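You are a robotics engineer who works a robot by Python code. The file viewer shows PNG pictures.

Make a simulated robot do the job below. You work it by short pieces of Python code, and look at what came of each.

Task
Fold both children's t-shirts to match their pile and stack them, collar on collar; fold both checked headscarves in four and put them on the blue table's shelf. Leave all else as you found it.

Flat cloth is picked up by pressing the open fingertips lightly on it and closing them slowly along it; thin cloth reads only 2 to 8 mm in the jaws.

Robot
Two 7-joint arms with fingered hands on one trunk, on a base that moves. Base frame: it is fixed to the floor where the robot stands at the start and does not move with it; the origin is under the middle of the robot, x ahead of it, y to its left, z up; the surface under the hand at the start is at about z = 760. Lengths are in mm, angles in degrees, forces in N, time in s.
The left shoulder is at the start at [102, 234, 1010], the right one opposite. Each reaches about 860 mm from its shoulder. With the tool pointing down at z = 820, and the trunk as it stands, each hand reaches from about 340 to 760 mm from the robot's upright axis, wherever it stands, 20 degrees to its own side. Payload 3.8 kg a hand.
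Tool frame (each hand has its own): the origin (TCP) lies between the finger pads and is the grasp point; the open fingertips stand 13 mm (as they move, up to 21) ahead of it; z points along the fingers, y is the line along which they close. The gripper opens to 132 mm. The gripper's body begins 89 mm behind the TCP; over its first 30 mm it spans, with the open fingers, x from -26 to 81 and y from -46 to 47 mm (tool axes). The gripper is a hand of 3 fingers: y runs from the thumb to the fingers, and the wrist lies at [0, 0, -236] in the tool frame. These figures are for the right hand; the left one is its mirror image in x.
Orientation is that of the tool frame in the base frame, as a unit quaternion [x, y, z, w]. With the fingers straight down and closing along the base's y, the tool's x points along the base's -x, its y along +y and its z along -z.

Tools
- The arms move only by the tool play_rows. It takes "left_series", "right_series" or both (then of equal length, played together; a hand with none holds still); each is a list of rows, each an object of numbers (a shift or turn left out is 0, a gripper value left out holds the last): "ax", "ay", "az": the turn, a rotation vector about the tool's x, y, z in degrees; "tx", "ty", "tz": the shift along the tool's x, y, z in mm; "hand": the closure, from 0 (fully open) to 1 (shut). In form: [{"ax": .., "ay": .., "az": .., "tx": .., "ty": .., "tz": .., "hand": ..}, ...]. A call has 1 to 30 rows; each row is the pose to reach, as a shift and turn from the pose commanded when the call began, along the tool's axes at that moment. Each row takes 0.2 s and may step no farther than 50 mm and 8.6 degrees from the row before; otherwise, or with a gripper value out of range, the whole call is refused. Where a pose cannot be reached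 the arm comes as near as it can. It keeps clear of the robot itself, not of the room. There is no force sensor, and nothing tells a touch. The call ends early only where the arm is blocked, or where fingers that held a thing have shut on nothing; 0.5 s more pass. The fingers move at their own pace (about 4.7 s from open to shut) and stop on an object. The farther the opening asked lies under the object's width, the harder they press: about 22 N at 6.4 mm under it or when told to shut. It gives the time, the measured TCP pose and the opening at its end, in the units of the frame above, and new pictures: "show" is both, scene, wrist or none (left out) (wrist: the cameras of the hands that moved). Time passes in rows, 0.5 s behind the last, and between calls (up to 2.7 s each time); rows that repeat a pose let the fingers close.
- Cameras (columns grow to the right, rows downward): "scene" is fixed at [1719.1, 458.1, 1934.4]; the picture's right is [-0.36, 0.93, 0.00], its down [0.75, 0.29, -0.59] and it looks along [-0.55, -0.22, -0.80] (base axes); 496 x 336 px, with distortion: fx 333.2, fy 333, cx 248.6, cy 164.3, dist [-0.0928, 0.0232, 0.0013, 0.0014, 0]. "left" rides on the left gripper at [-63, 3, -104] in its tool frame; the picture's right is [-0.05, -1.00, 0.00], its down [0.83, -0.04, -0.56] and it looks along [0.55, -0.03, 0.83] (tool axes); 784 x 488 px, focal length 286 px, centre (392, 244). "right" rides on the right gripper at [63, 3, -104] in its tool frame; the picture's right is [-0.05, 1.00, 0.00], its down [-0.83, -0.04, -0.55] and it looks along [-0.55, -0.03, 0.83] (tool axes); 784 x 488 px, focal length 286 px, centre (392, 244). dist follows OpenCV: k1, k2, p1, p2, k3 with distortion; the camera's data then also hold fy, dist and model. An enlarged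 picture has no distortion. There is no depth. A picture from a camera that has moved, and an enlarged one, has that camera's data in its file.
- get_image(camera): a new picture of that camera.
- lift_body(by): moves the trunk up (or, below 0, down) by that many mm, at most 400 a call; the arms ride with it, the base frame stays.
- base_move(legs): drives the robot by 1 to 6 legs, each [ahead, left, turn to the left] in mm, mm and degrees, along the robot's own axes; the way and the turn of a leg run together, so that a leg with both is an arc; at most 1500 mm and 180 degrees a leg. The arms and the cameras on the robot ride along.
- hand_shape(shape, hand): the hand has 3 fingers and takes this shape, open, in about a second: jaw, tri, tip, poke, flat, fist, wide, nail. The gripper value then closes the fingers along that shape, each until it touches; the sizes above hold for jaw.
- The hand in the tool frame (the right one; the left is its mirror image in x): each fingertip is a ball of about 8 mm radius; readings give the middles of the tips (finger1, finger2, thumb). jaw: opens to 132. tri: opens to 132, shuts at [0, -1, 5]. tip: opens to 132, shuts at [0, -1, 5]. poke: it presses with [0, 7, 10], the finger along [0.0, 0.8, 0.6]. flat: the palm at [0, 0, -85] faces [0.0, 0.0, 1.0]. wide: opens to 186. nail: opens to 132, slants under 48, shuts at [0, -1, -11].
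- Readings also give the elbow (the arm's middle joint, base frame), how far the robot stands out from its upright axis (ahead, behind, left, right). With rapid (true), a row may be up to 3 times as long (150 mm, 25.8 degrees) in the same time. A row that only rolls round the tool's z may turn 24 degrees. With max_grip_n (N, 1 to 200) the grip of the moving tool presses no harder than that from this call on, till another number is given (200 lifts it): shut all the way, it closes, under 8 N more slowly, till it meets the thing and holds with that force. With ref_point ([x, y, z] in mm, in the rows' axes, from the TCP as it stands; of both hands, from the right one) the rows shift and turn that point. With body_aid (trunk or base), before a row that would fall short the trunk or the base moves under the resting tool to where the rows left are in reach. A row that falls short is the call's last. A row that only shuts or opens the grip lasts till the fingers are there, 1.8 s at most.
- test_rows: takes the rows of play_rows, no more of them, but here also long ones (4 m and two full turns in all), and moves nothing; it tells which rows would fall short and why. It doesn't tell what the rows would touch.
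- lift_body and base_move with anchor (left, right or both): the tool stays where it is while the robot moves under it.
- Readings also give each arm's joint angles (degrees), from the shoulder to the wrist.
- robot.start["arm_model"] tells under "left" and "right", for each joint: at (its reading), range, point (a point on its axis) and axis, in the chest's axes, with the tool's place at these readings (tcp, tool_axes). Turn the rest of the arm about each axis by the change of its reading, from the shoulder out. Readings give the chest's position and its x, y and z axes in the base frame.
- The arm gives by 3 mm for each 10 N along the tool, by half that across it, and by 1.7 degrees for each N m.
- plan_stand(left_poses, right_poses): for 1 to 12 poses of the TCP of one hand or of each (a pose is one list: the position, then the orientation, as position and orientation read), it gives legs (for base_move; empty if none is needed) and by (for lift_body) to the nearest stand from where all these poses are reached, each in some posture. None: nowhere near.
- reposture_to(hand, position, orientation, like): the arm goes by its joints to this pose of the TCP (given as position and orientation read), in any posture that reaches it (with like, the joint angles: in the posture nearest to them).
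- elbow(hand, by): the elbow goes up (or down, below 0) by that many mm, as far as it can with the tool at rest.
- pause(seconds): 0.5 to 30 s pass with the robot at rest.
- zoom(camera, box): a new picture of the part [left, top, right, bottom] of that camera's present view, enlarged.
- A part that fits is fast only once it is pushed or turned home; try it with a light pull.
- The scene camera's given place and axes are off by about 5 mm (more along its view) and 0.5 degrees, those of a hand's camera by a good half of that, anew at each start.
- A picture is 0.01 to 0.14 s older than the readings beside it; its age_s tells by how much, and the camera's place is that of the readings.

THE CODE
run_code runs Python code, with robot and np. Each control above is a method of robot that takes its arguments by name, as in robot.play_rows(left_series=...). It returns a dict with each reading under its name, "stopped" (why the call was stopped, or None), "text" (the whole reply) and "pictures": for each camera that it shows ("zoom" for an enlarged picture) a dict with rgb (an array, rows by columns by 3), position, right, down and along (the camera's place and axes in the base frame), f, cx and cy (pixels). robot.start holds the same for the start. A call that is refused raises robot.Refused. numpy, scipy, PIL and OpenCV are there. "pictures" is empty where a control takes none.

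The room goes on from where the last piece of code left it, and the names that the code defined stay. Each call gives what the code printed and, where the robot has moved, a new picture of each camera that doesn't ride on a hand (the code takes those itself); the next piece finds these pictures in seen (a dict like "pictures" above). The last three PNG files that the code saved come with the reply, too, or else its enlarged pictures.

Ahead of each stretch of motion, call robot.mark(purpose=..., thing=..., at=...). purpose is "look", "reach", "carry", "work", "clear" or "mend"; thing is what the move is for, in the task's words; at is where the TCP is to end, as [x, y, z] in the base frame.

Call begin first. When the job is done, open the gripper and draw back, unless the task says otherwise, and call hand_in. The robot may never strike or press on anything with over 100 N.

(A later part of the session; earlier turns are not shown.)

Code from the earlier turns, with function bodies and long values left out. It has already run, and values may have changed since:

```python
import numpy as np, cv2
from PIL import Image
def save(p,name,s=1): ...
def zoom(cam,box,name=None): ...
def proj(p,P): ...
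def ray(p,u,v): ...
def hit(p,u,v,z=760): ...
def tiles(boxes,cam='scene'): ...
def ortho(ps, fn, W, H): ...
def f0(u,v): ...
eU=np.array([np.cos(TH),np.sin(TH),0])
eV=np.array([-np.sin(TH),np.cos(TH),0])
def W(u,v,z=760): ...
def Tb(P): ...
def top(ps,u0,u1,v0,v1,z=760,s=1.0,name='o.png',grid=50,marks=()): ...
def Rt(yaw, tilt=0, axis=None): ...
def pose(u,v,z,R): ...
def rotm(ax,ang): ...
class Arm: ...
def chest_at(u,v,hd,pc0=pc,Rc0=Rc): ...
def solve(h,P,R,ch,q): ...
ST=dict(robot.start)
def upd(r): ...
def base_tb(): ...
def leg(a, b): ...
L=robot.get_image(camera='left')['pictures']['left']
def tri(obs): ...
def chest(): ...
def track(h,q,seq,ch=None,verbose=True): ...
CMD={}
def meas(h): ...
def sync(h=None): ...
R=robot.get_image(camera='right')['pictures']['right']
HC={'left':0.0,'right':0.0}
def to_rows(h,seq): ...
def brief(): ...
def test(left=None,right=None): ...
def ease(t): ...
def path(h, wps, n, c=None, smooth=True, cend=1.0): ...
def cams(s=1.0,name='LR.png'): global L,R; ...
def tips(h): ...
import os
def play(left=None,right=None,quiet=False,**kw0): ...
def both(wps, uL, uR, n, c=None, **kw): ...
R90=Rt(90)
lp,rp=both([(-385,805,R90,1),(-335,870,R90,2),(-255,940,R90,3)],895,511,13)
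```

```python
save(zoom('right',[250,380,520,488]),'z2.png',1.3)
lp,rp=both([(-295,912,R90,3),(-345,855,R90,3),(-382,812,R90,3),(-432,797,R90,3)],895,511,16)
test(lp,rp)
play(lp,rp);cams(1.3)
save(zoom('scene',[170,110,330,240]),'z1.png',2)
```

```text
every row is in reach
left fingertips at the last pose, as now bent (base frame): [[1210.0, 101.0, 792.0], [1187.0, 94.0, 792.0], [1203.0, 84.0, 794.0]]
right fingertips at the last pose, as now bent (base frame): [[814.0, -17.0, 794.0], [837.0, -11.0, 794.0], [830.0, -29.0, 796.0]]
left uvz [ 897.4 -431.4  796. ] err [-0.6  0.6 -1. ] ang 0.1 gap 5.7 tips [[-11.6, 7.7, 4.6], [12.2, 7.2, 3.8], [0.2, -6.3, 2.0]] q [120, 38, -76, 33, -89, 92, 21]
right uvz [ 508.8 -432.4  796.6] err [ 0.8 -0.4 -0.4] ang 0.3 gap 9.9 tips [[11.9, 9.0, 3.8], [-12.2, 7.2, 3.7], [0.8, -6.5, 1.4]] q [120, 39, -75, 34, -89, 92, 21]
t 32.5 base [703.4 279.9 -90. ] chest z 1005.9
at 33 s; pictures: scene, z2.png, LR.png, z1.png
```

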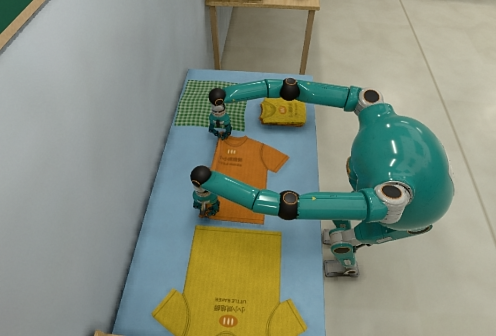

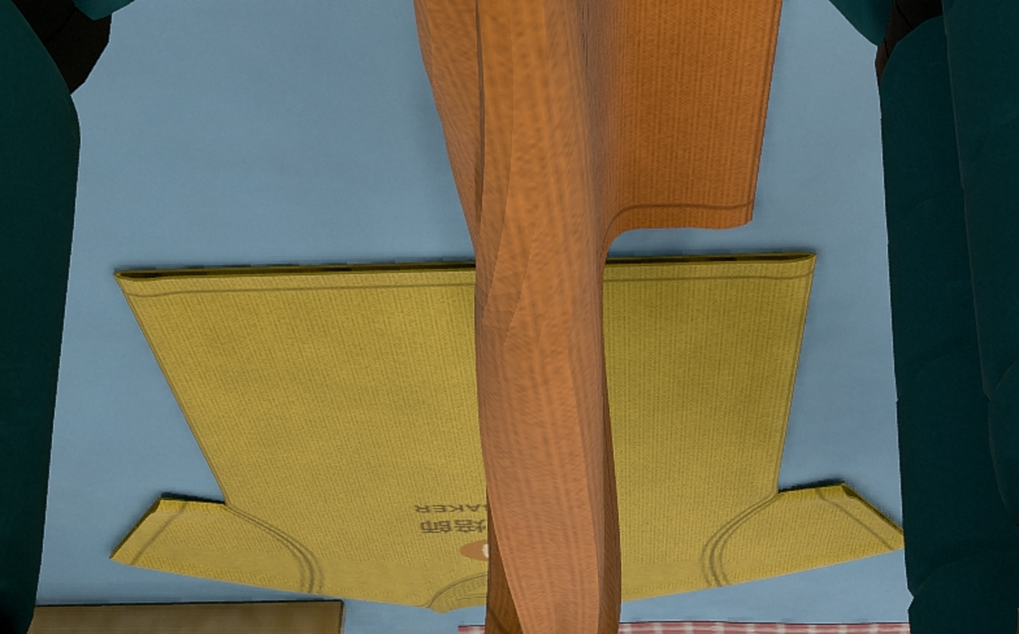

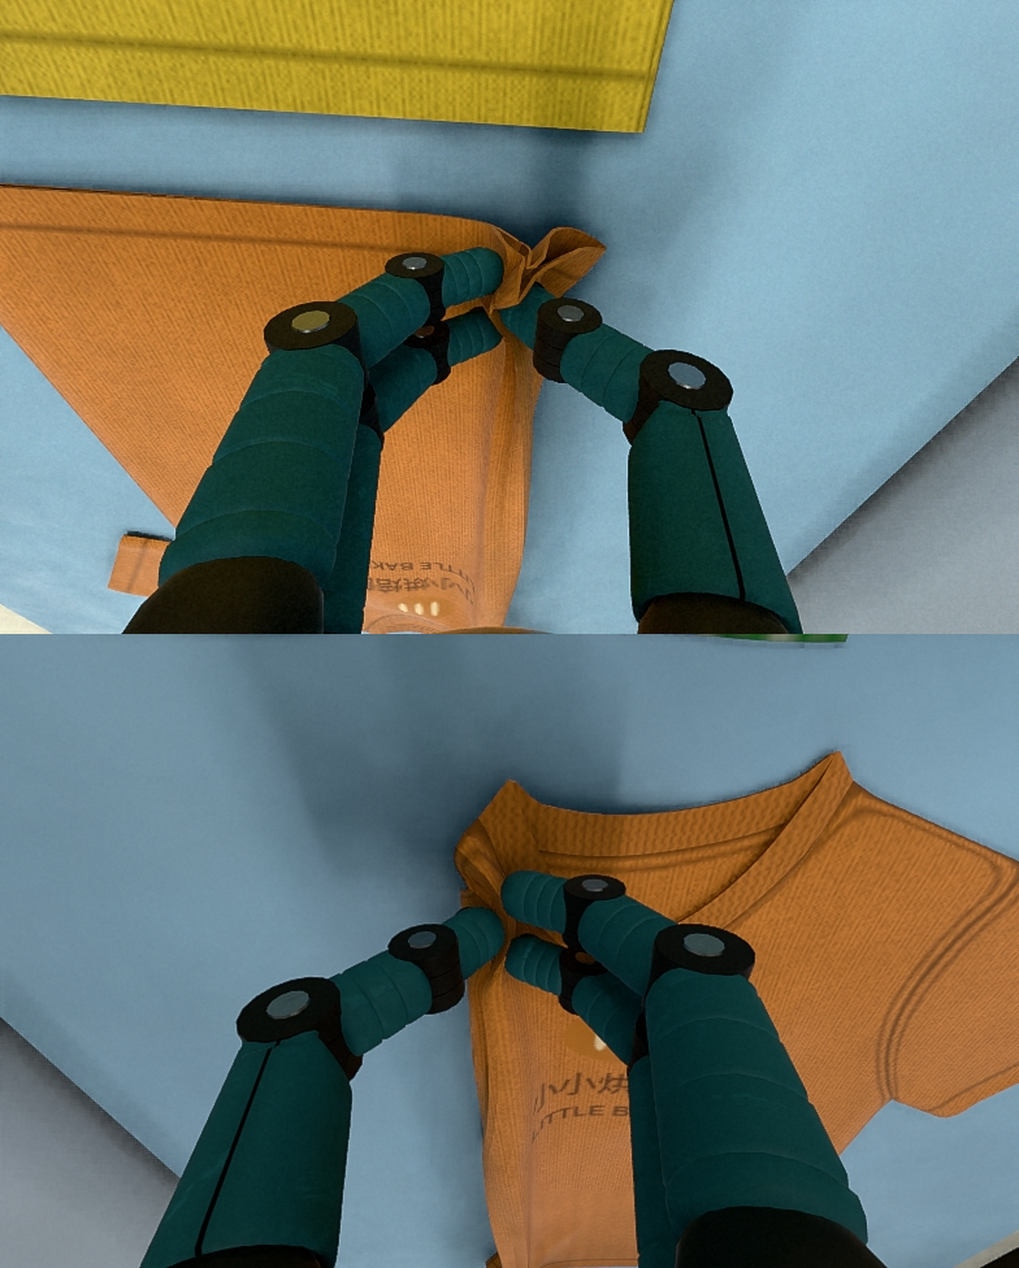

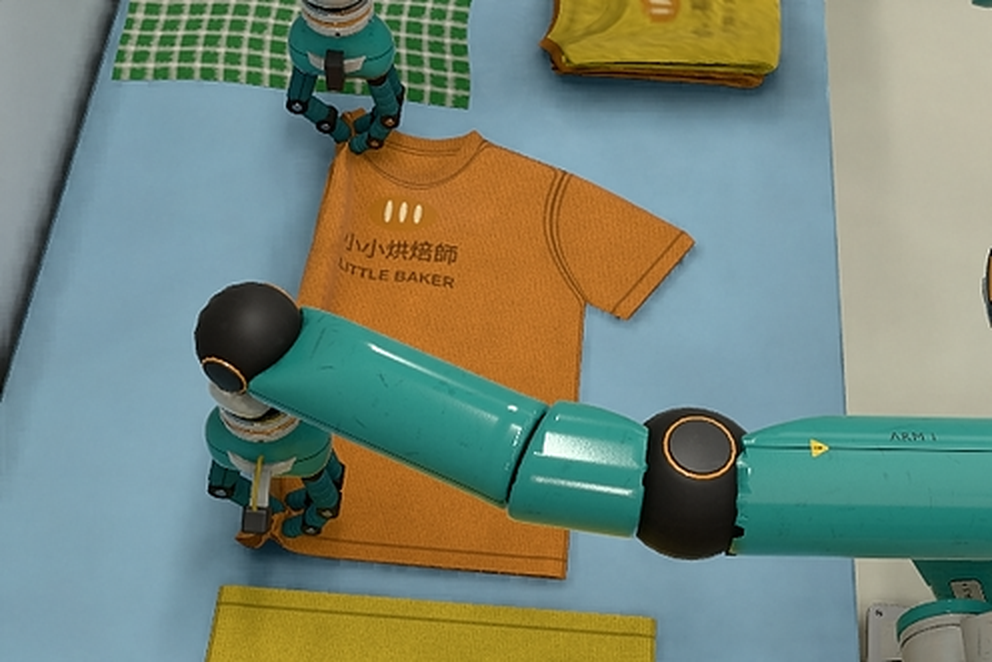

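```python
zs=zoom('scene',[190,190,240,230]);save(zs,'z1.png',2)
zl=zoom('left',[330,130,510,290]);save(zl,'z2.png',1.2)
zs0=zoom('scene',[170,110,330,240])
print(Tb(tri([(L,606/1.3,247/1.3),(zs0,237/2,540/2)])))
for z in (762,770,780,790): print(Tb(hit(L,606/1.3,247/1.3,z)).round())
```

```text
[ 888.00635376 -481.5807785   723.9343206 ]
[ 903. -470.  762.]
[ 907. -468.  770.]
[ 911. -465.  780.]
[ 915. -462.  790.]
at 33 s; pictures: z1.png, z2.png
```

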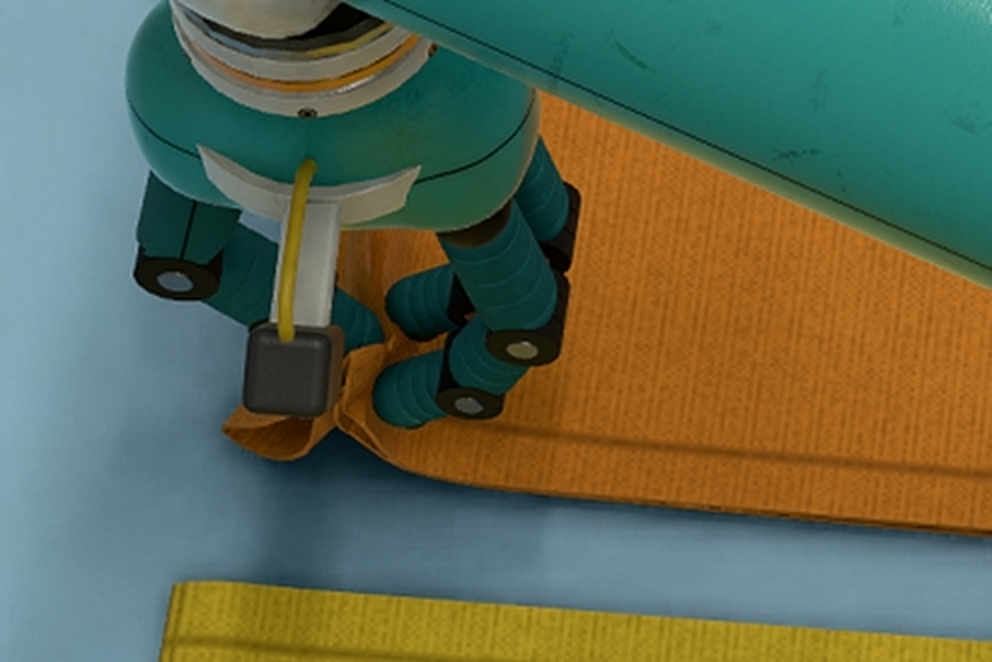

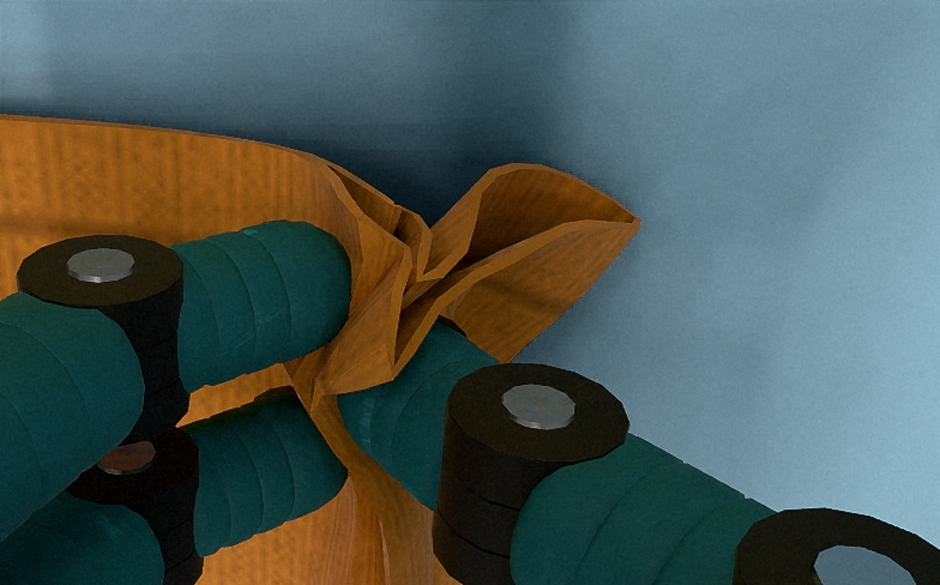

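```python
b=zoom('scene',[300,120,420,290]);save(b,'z1.png',2)
def hitU(p,u,v,U0):
    d=ray(p,u,v);t=(U0-Tb(p['position'])[0])/(d@eU);return Tb(p['position']+t*d)
# project sagittal grid
im=np.array(Image.open('z1.png'))
for V in range(0,301,50):
    pts=proj(b,W(703,V,np.arange(300,1101,50)))[:,:2]*2
    cv2.polylines(im,[pts.astype(np.int32)],False,(255,0,0),1)
for Z in range(400,1101,100):
    pts=proj(b,W(703,np.arange(0,301,50),Z))[:,:2]*2
    cv2.polylines(im,[pts.astype(np.int32)],False,(255,255,0),1);cv2.putText(im,str(Z),tuple(pts[-1].astype(int)),0,0.5,(255,255,0),1)
save(im,'z1.png')
ch=chest();q=np.array(ST['left_joint angles'])
for dv in (0,50,80):
    c2=(ch[0]-dv*eV,ch[1])
    for v in (-340,-370,-400,-430):
        out=[]
        for tl in (0,10,20,30,40,50):
            qq,e=solve('left',W(897,v,800),Rt(90,tl,(1,0)),c2,q);out.append(round(e))
        print(dv,v,out)
print(Rt(90,30,(1,0))[:,2]@eV)
```

```text
0 -340 [0, 0, 0, 26, 44, 81]
0 -370 [0, 0, 6, 38, 64, 96]
0 -400 [0, 0, 32, 59, 85, 112]
0 -430 [0, 26, 52, 78, 105, 131]
50 -340 [0, 0, 0, 0, 23, 101]
50 -370 [0, 0, 0, 0, 63, 59]
50 -400 [0, 0, 0, 27, 53, 85]
50 -430 [0, 0, 12, 45, 71, 102]
80 -340 [0, 0, 0, 0, 0, 30]
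80 -370 [0, 0, 0, 0, 23, 101]
80 -400 [0, 0, 0, 0, 63, 59]
80 -430 [0, 0, 0, 27, 53, 85]
0.5
at 33 s; pictures: z1.png
```

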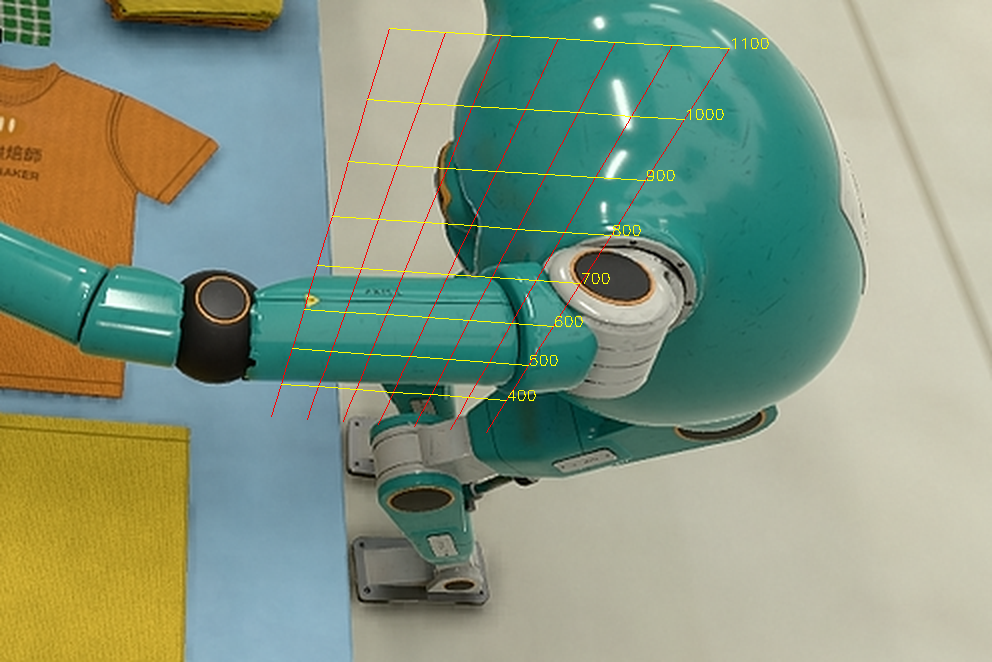

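```python
robot.mark(purpose='work',thing="tuck the orange t-shirt's hem corner under",at=W(898,-420,795).tolist())
r=upd(robot.base_move(legs=[[75,0,0]],anchor='both'))
print({k:v for k,v in r.items() if k not in robot.start},r['stopped']);brief();sync()
def RT(tl,yaw=90): return Rt(yaw,tl,(1,0))
lp=path('left',[(W(898,-385,835),RT(22)),(W(898,-365,822),RT(36))],8)
rp=path('right',[(W(508,-390,830),RT(10)),(W(508,-372,822),RT(15))],8)
test(lp,rp)
```

```text
{} None
left uvz [ 898.  -433.5  796.2] err [-0.  -1.5 -0.8] ang 0.3 gap 5.7 tips [[-11.6, 7.7, 4.6], [12.2, 7.2, 3.8], [0.2, -6.3, 2.0]] q [116, 56, -74, 72, -87, 91, 42]
right uvz [ 508.4 -434.2  796.5] err [ 0.4 -2.2 -0.5] ang 0.3 gap 9.9 tips [[11.9, 9.0, 3.8], [-12.2, 7.2, 3.7], [0.8, -6.5, 1.4]] q [115, 56, -73, 72, -87, 91, 42]
t 35.2 base [704.1 202.5 -89.8] chest z 1005.9
every row is in reach
left fingertips at the last pose, as now bent (base frame): [[1191.0, 166.0, 824.0], [1168.0, 159.0, 823.0], [1183.0, 150.0, 816.0]]
right fingertips at the last pose, as now bent (base frame): [[796.0, 41.0, 821.0], [819.0, 47.0, 821.0], [812.0, 30.0, 819.0]]
at 35 s; pictures: scene
```

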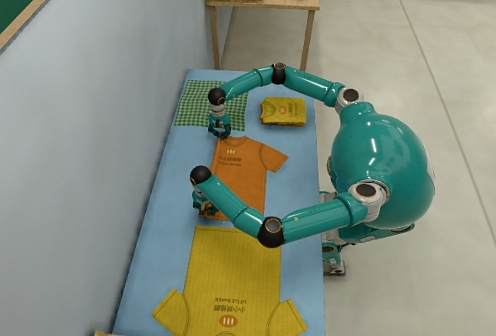

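```python
lp=path('left',[(W(896,-405,822),RT(18)),(W(896,-380,828),RT(35))],8)
rp=path('right',[(W(508,-420,808),RT(10)),(W(508,-412,812),RT(18))],8)
test(lp,rp);play(lp,rp)
zl=zoom('left',[330,130,510,290]);save(zl,'z2.png',1.2)
zs=zoom('scene',[180,170,260,240]);save(zs,'z1.png',2)
```

```text
every row is in reach
left fingertips at the last pose, as now bent (base frame): [[1193.0, 151.0, 829.0], [1171.0, 144.0, 829.0], [1186.0, 135.0, 822.0]]
right fingertips at the last pose, as now bent (base frame): [[808.0, 3.0, 812.0], [831.0, 9.0, 812.0], [824.0, -8.0, 809.0]]
left uvz [ 895.7 -380.3  827.9] err [-0.3 -0.3 -0.1] ang 0.2 gap 5.3 tips [[-11.6, 7.7, 4.6], [12.2, 7.2, 3.8], [-0.1, -5.5, 2.1]] q [130, 32, -128, 24, -32, 115, 13]
right uvz [ 508.5 -411.9  811.6] err [ 0.5  0.1 -0.4] ang 0.3 gap 9.5 tips [[11.9, 9.0, 3.8], [-12.2, 7.2, 3.7], [0.8, -6.5, 1.4]] q [118, 47, -74, 50, -79, 108, 31]
t 37.4 base [704.1 202.3 -89.8] chest z 1006.2
at 38 s; pictures: scene, z2.png, z1.png
```

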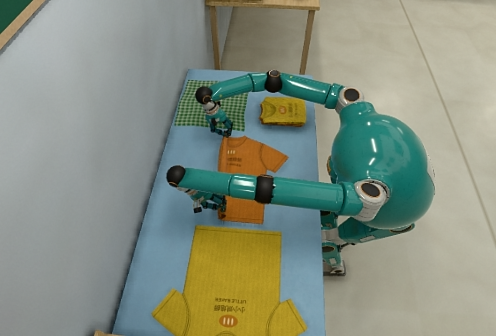

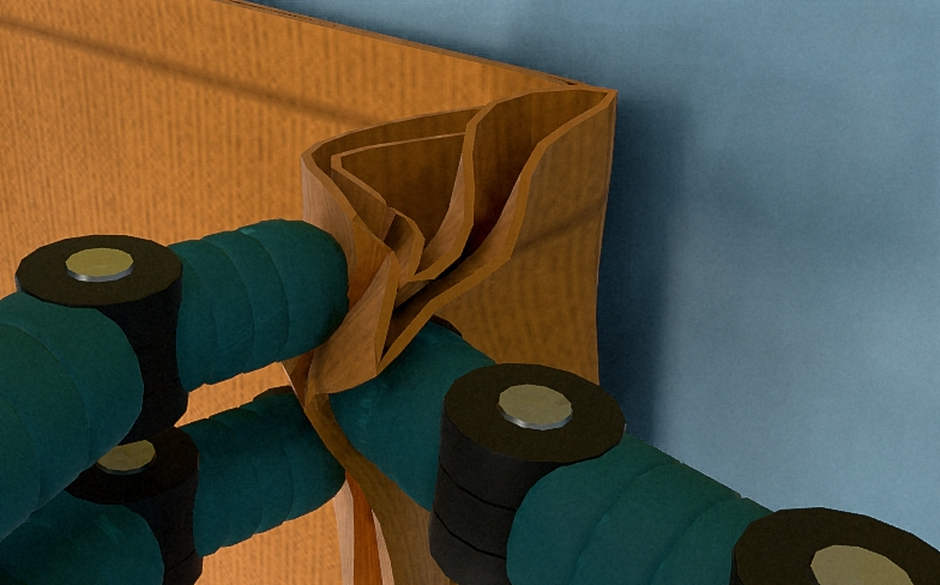

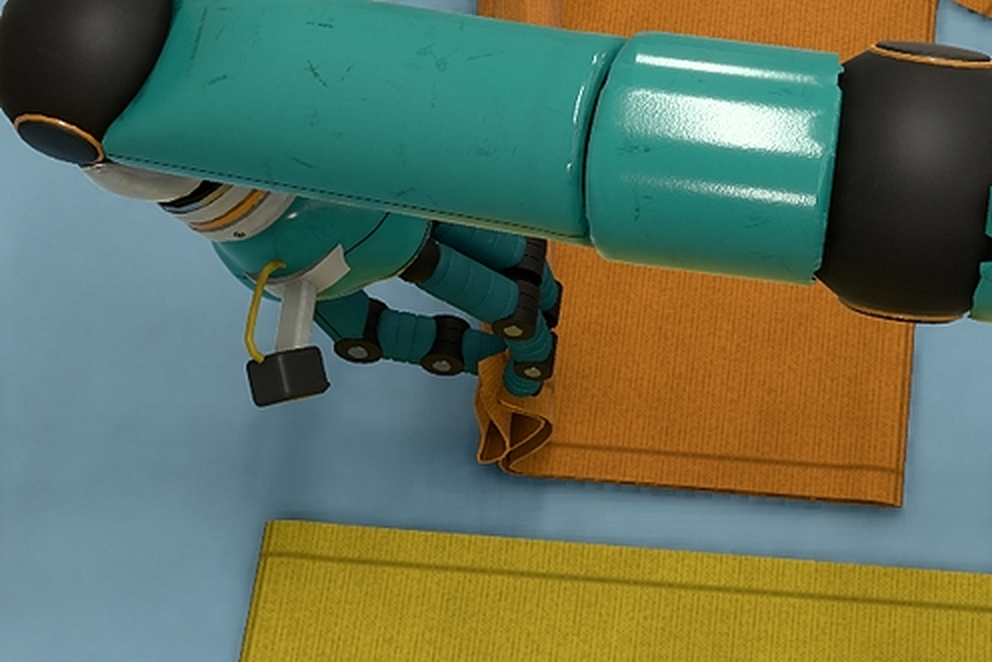

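```python
lp=path('left',[(W(896,-383,811),RT(35)),(W(897,-400,799),RT(31)),(W(898,-420,792),RT(25)),(W(898,-440,790),RT(19))],11)
rp=path('right',[(W(508,-424,800),RT(19)),(W(508,-440,790),RT(19))],11)
test(lp,rp);play(lp,rp);cams(1.3)
zl=zoom('left',[330,130,510,290]);save(zl,'z2.png',1.2)
zs=zoom('scene',[180,170,260,240]);save(zs,'z1.png',2)
```

```text
every row is in reach
left fingertips at the last pose, as now bent (base frame): [[1212.0, 95.0, 789.0], [1190.0, 87.0, 789.0], [1205.0, 78.0, 786.0]]
right fingertips at the last pose, as now bent (base frame): [[816.0, -24.0, 790.0], [839.0, -18.0, 790.0], [832.0, -35.0, 787.0]]
left uvz [ 898.1 -439.8  790.2] err [0.1 0.2 0.2] ang 0.2 gap 5.3 tips [[-11.6, 7.7, 4.6], [12.2, 7.2, 3.8], [0.9, -7.0, 1.6]] q [129, 31, -129, 21, -34, 100, 10]
right uvz [ 508.7 -439.7  789.9] err [ 0.7  0.3 -0.1] ang 0.2 gap 9.5 tips [[11.9, 9.0, 3.8], [-12.2, 7.2, 3.7], [0.8, -6.5, 1.4]] q [120, 35, -77, 26, -82, 108, 18]
t 40.7 base [704.  202.3 -89.8] chest z 1004.6
at 41 s; pictures: scene, LR.png, z2.png, z1.png
```

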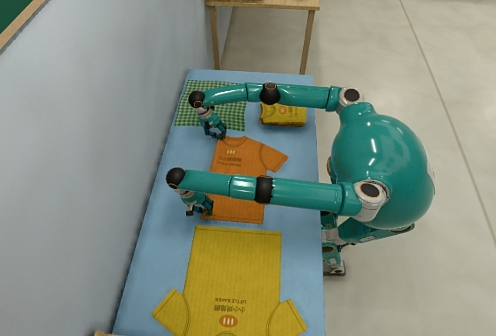

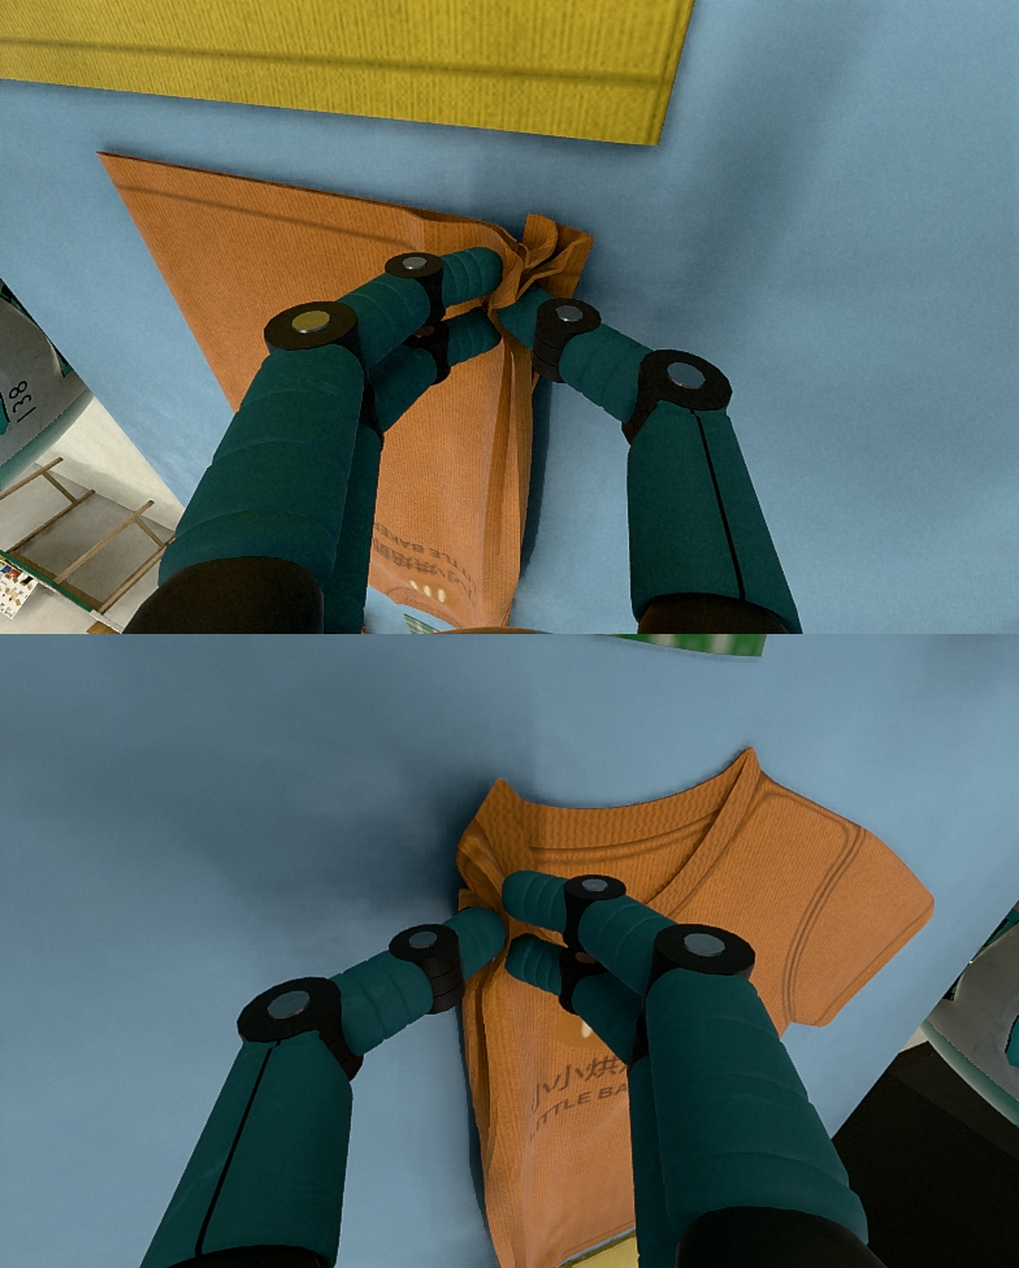

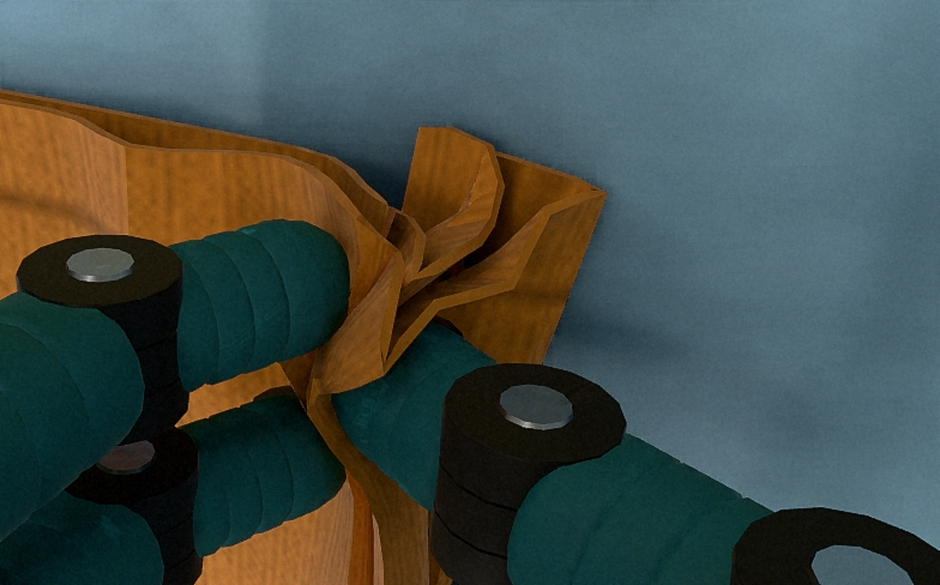

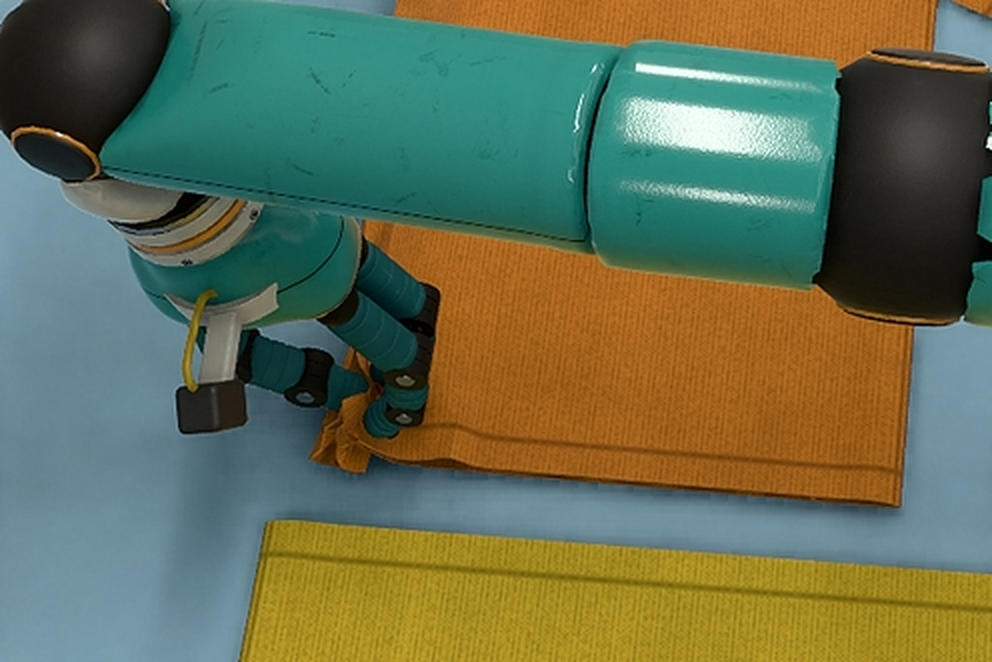

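```python
robot.mark(purpose='clear',thing="orange children's t-shirt",at=W(898,-420,840).tolist())
def hold(h,n,c=None,cend=1.0,P=None,Rr=None):
    P0,R0=CMD[h]
    return path(h,[(P0 if P is None else P,R0 if Rr is None else Rr)],n,c=c,cend=cend)
def chain(h,*segs):
    # segs: (wps,n,c[,kw]) played one after another
    sv=CMD[h],HC[h];out=[]
    for s in segs:
        kw=s[3] if len(s)>3 else {}
        p_=path(h,s[0],s[1],c=s[2],**kw);out+=p_
        CMD[h]=(p_[-1][0],p_[-1][1])
        if s[2] is not None: HC[h]=s[2]
    CMD[h],HC[h]=sv
    return out
lp=chain('left',([(W(898,-440,795),RT(15))],8,0.70),([(W(898,-425,835),RT(5)),(W(897,-300,840),RT(0))],9,0.70))
rp=chain('right',([(W(508,-440,795),RT(15))],8,0.70),([(W(508,-425,835),RT(5)),(W(511,-300,840),RT(0))],9,0.70))
play(lp,rp);cams(1.3)
def scene_top(u0,u1,v0,v1,z=765,s=0.6,name='o.png',marks=()):
    c=proj(seen['scene'],W([u0,u0,u1,u1],[v0,v1,v0,v1],z))
    x0,y0=np.maximum(c[:,:2].min(0),0);x1,y1=np.minimum(c[:,:2].max(0),[496,336])
    nx=int(np.ceil((x1-x0)/100));ny=int(np.ceil((y1-y0)/66))
    bs=[]
    for i in range(nx):
        for j in range(ny):
            bs.append([int(max(0,x0+(x1-x0)*i/nx-5)),int(max(0,y0+(y1-y0)*j/ny-4)),int(min(496,x0+(x1-x0)*(i+1)/nx+5)),int(min(336,y0+(y1-y0)*(j+1)/ny+4))])
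    return top(tiles(bs),u0,u1,v0,v1,z=z,s=s,name=name,marks=marks)
scene_top(400,1000,-560,-60);
```

```text
left uvz [ 896.5 -299.8  840.5] err [-0.5  0.2  0.5] ang 0.3 gap 38.4 tips [[-12.1, 27.2, 5.3], [12.1, 26.9, 5.8], [0.0, -29.3, 4.4]] q [151, 72, -116, 109, -67, 71, 57]
right uvz [ 510.7 -299.2  839.8] err [-0.3  0.8 -0.2] ang 0.4 gap 39.5 tips [[12.7, 27.4, 5.4], [-12.0, 28.1, 5.1], [0.0, -30.0, 3.8]] q [116, 73, -69, 110, -81, 93, 64]
t 44.6 base [704.  202.3 -89.8] chest z 1005.5
at 45 s; pictures: scene, LR.png, o.png
```

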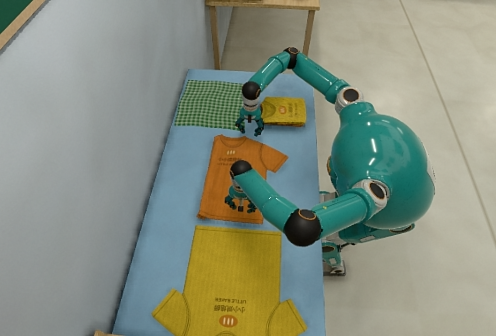

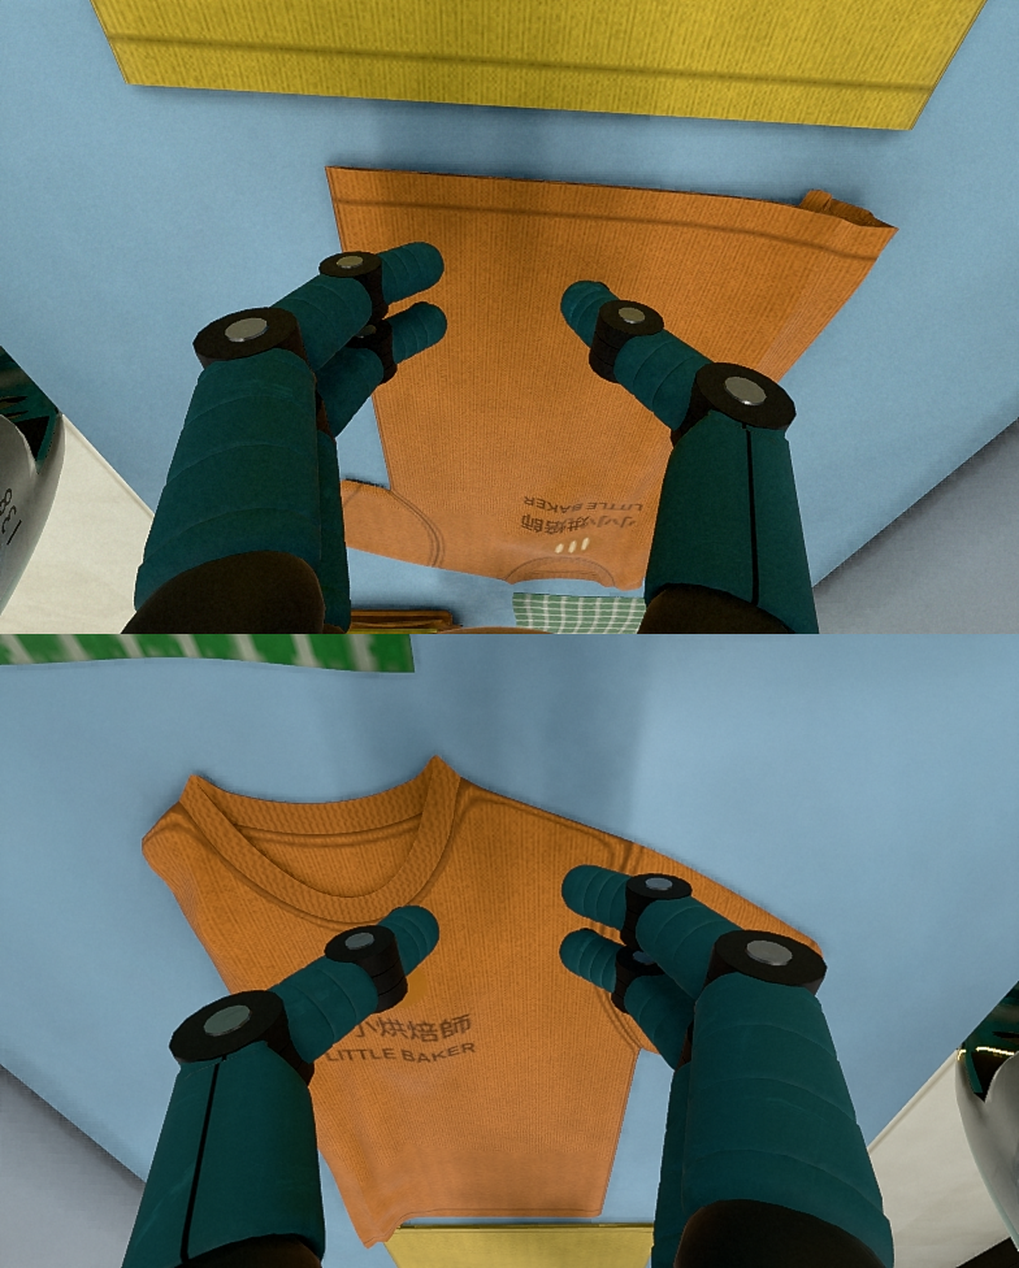

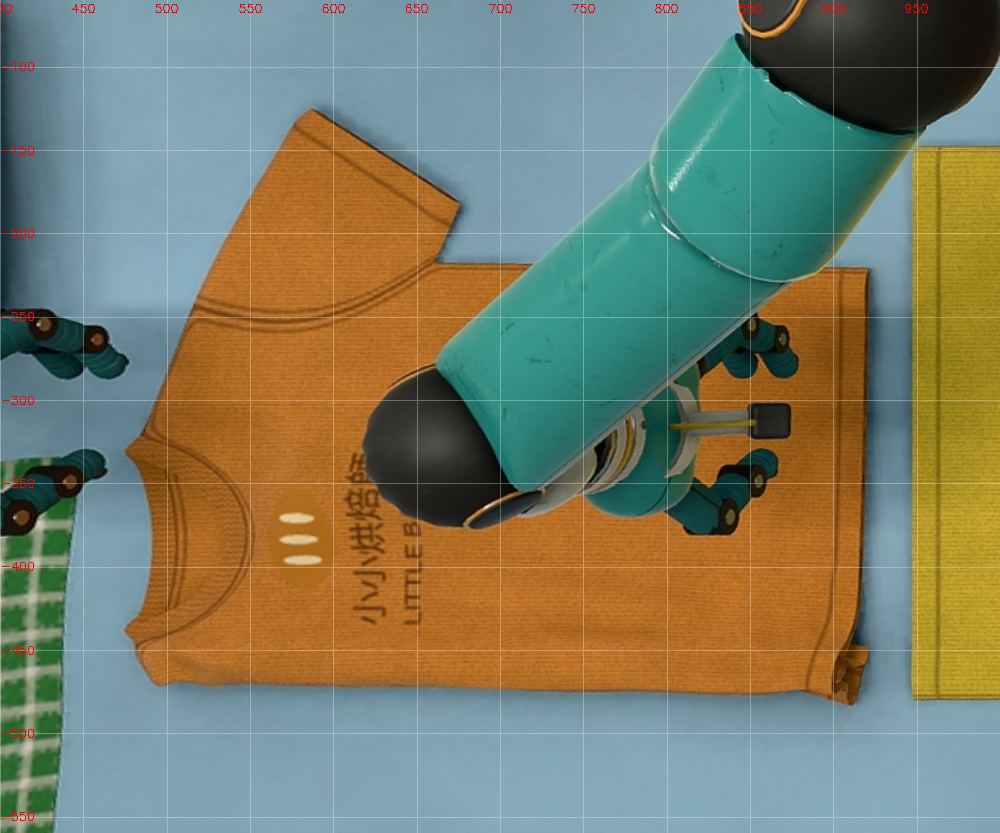

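```python
ch=chest()
wp=[(-300,775,0),(-345,825,-8),(-410,910,-18),(-400,965,-22),(-375,1003,-25),(-415,975,-25),(-452,925,-28),(-420,915,-32),(-370,865,-42),(-325,820,-52),(-295,798,-55),(-255,793,-55)]
for dv in (60,90,120):
    c2=(ch[0]+dv*eV,ch[1]);print(dv)
    for h,u in(('left',897),('right',514)):
        o=track(h,np.array(ST[h+'_joint angles']),[(W(u,v,z),RT(t)) for v,z,t in wp],c2,verbose=False)
        print(h,[round(e) for q,e in o],o[4][0].round(),o[-1][0].round())
a=top([L],800,960,-520,-180,z=766,s=0.45,name='a.png',marks=tips('left'))
b=top([R],440,640,-520,-180,z=766,s=0.45,name='b.png',marks=tips('right'))
save(np.hstack([np.array(Image.open('b.png')),np.array(Image.open('a.png'))]),'o.png');os.remove('a.png');os.remove('b.png')
```

```text
60
left [0, 0, 0, 0, 0, 0, 0, 0, 0, 0, 0, 38] [ 161.   68. -112.   89.  -74.   72.   49.] [ 140.   72. -128.  138. -160.   67.  122.]
right [0, 0, 0, 0, 0, 0, 0, 0, 0, 0, 0, 0] [131.  67. -66.  90. -94.  94.  52.] [ -44.  143.   58.  138. -158.   73.  120.]
90
left [0, 0, 0, 0, 0, 0, 0, 0, 0, 0, 0, 0] [ 158.   64. -112.   81.  -73.   72.   44.] [ 124.   76. -110.  140. -161.   75.  113.]
right [0, 0, 0, 0, 0, 0, 0, 0, 0, 0, 0, 0] [131.  64. -68.  81. -95.  93.  47.] [  99.   77.  -80.  140. -160.   82.   99.]
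120
left [0, 0, 0, 0, 0, 0, 0, 0, 0, 0, 0, 0] [ 155.   59. -112.   71.  -71.   71.   39.] [ 142.   69. -131.  133. -160.   66.  124.]
right [0, 0, 0, 0, 0, 0, 0, 0, 0, 0, 0, 0] [132.  59. -69.  72. -96.  91.  42.] [ 101.   76.  -80.  134. -158.   77.   97.]
at 45 s; pictures: o.png
```

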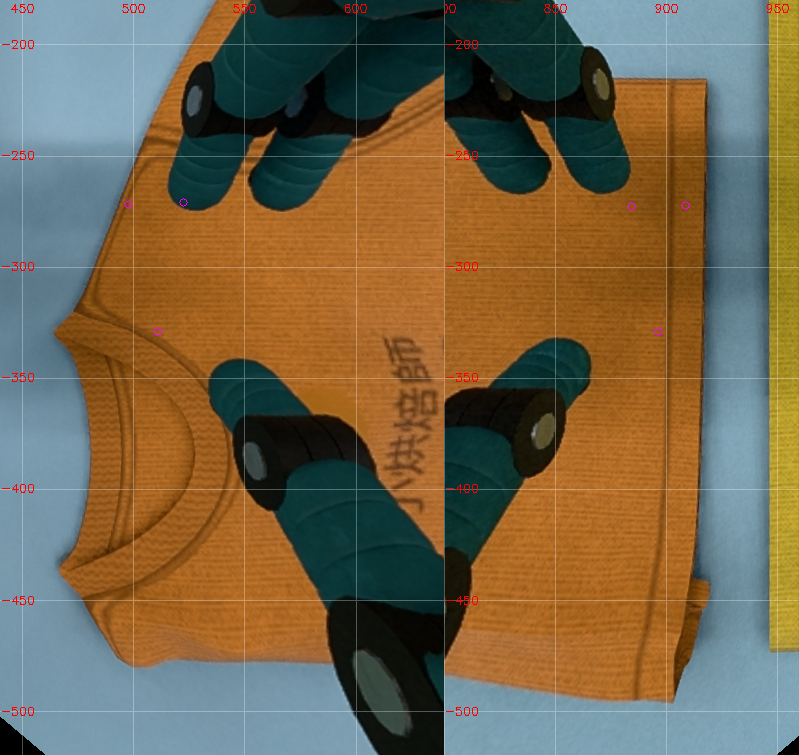

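```python
robot.mark(purpose='reach',thing="orange children's t-shirt, near fold line",at=W(897,-301,775).tolist())
r=upd(robot.base_move(legs=[[-98,0,0]],anchor='both'));print(r['stopped'],{k:v for k,v in r.items() if k not in robot.start});brief();sync()
lp=chain('left',([(W(898,-301,790),R90),(W(898,-301,774.5),R90)],6,None))
rp=chain('right',([(W(513,-300,790),R90),(W(513,-300,774),R90)],6,None))
play(lp,rp)
```

```text
None {}
left uvz [ 895.9 -300.3  839.9] err [-1.1 -0.3 -0.1] ang 0.2 gap 38.4 tips [[-12.1, 27.2, 5.3], [12.1, 26.9, 5.8], [0.0, -29.3, 4.4]] q [143, 61, -112, 82, -63, 75, 42]
right uvz [ 509.4 -299.7  839.9] err [-1.6  0.3 -0.1] ang 0.2 gap 39.5 tips [[12.7, 27.4, 5.4], [-12.0, 28.1, 5.1], [0.0, -30.0, 3.8]] q [117, 62, -70, 83, -85, 96, 48]
t 47.2 base [705.9 299.1 -89.8] chest z 1005.6
left uvz [ 897.7 -300.6  777.4] err [-0.3  0.4  2.9] ang 0.1 gap 38.8 tips [[-12.1, 27.2, 5.3], [12.1, 26.9, 5.8], [0.0, -29.3, 4.4]] q [136, 60, -113, 83, -66, 69, 43]
right uvz [ 513.8 -299.7  775.8] err [0.8 0.3 1.8] ang 0.2 gap 39.9 tips [[12.0, 27.2, 5.6], [-12.2, 26.9, 4.9], [0.0, -30.0, 3.8]] q [111, 60, -72, 84, -89, 89, 49]
t 48.9 base [706.  299.3 -89.8] chest z 1005.7
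at 49 s; pictures: scene
```

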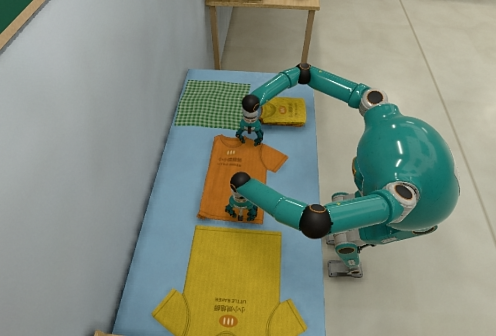

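```python
robot.mark(purpose='work',thing="fold the orange t-shirt's near side under",at=W(898,-255,793).tolist())
lp=path('left',[(W(898,-301,775),R90)],10,c=1.0,cend=0.85)
rp=path('right',[(W(513,-300,774.5),R90)],10,c=1.0,cend=0.85)
play(lp,rp);cams(1.3)
wp=[(-345,825,-8),(-405,910,-18),(-397,965,-22),(-375,1003,-25)]
lp,rp=both([(v,z,RT(t),3) for v,z,t in wp],898,513,15)
test(lp,rp)
```

```text
left uvz [ 897.7 -300.5  776. ] err [-0.3  0.5  1. ] ang 0.2 gap 7.6 tips [[-11.4, 8.9, 3.2], [12.4, 7.4, 3.1], [-0.7, -6.4, 0.5]] q [136, 60, -113, 84, -67, 69, 44]
right uvz [ 513.6 -299.6  774.9] err [0.6 0.4 0.4] ang 0.2 gap 8.4 tips [[11.4, 7.0, 2.0], [-12.4, 7.6, 3.5], [0.5, -6.1, 0.4]] q [111, 60, -72, 84, -89, 89, 49]
t 51.4 base [706.  299.3 -89.8] chest z 1005.5
every row is in reach
left fingertips at the last pose, as now bent (base frame): [[1197.0, 155.0, 997.0], [1175.0, 147.0, 998.0], [1189.0, 140.0, 1005.0]]
right fingertips at the last pose, as now bent (base frame): [[800.0, 35.0, 997.0], [823.0, 43.0, 997.0], [815.0, 28.0, 1005.0]]
at 51 s; pictures: scene, LR.png
```

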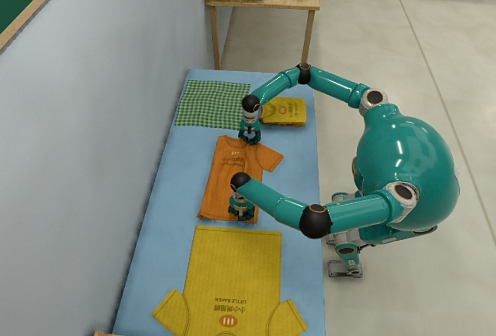

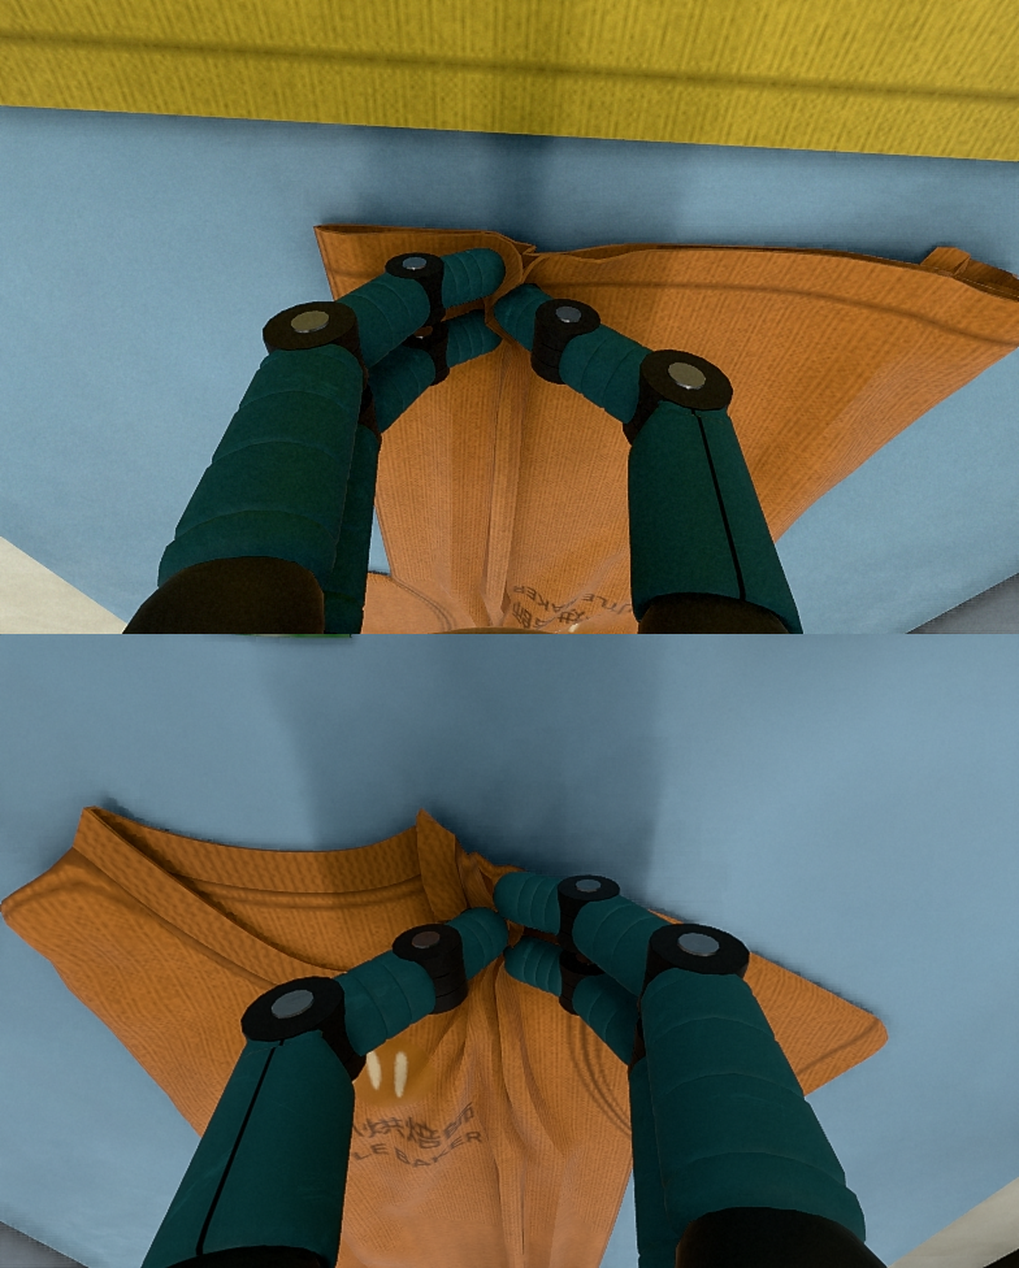

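```python
play(lp,rp);cams(1.3)
save(zoom('scene',[170,110,330,240]),'z1.png',2)
```

```text
left uvz [ 900.9 -374.8 1003.1] err [-0.1  0.2  0.1] ang 0.2 gap 7.2 tips [[-11.8, 7.7, 2.7], [12.4, 7.4, 3.1], [-0.7, -6.4, 0.5]] q [156, 64, -110, 79, -74, 73, 42]
right uvz [ 509.9 -374.3 1003.2] err [-0.1  0.7  0.2] ang 0.3 gap 5.7 tips [[12.5, 5.6, 3.4], [-12.4, 7.6, 3.5], [-0.4, -5.5, 0.0]] q [130, 62, -66, 78, -97, 94, 45]
t 54.9 base [706.  299.3 -89.8] chest z 1005.4
at 56 s; pictures: scene, LR.png, z1.png
```

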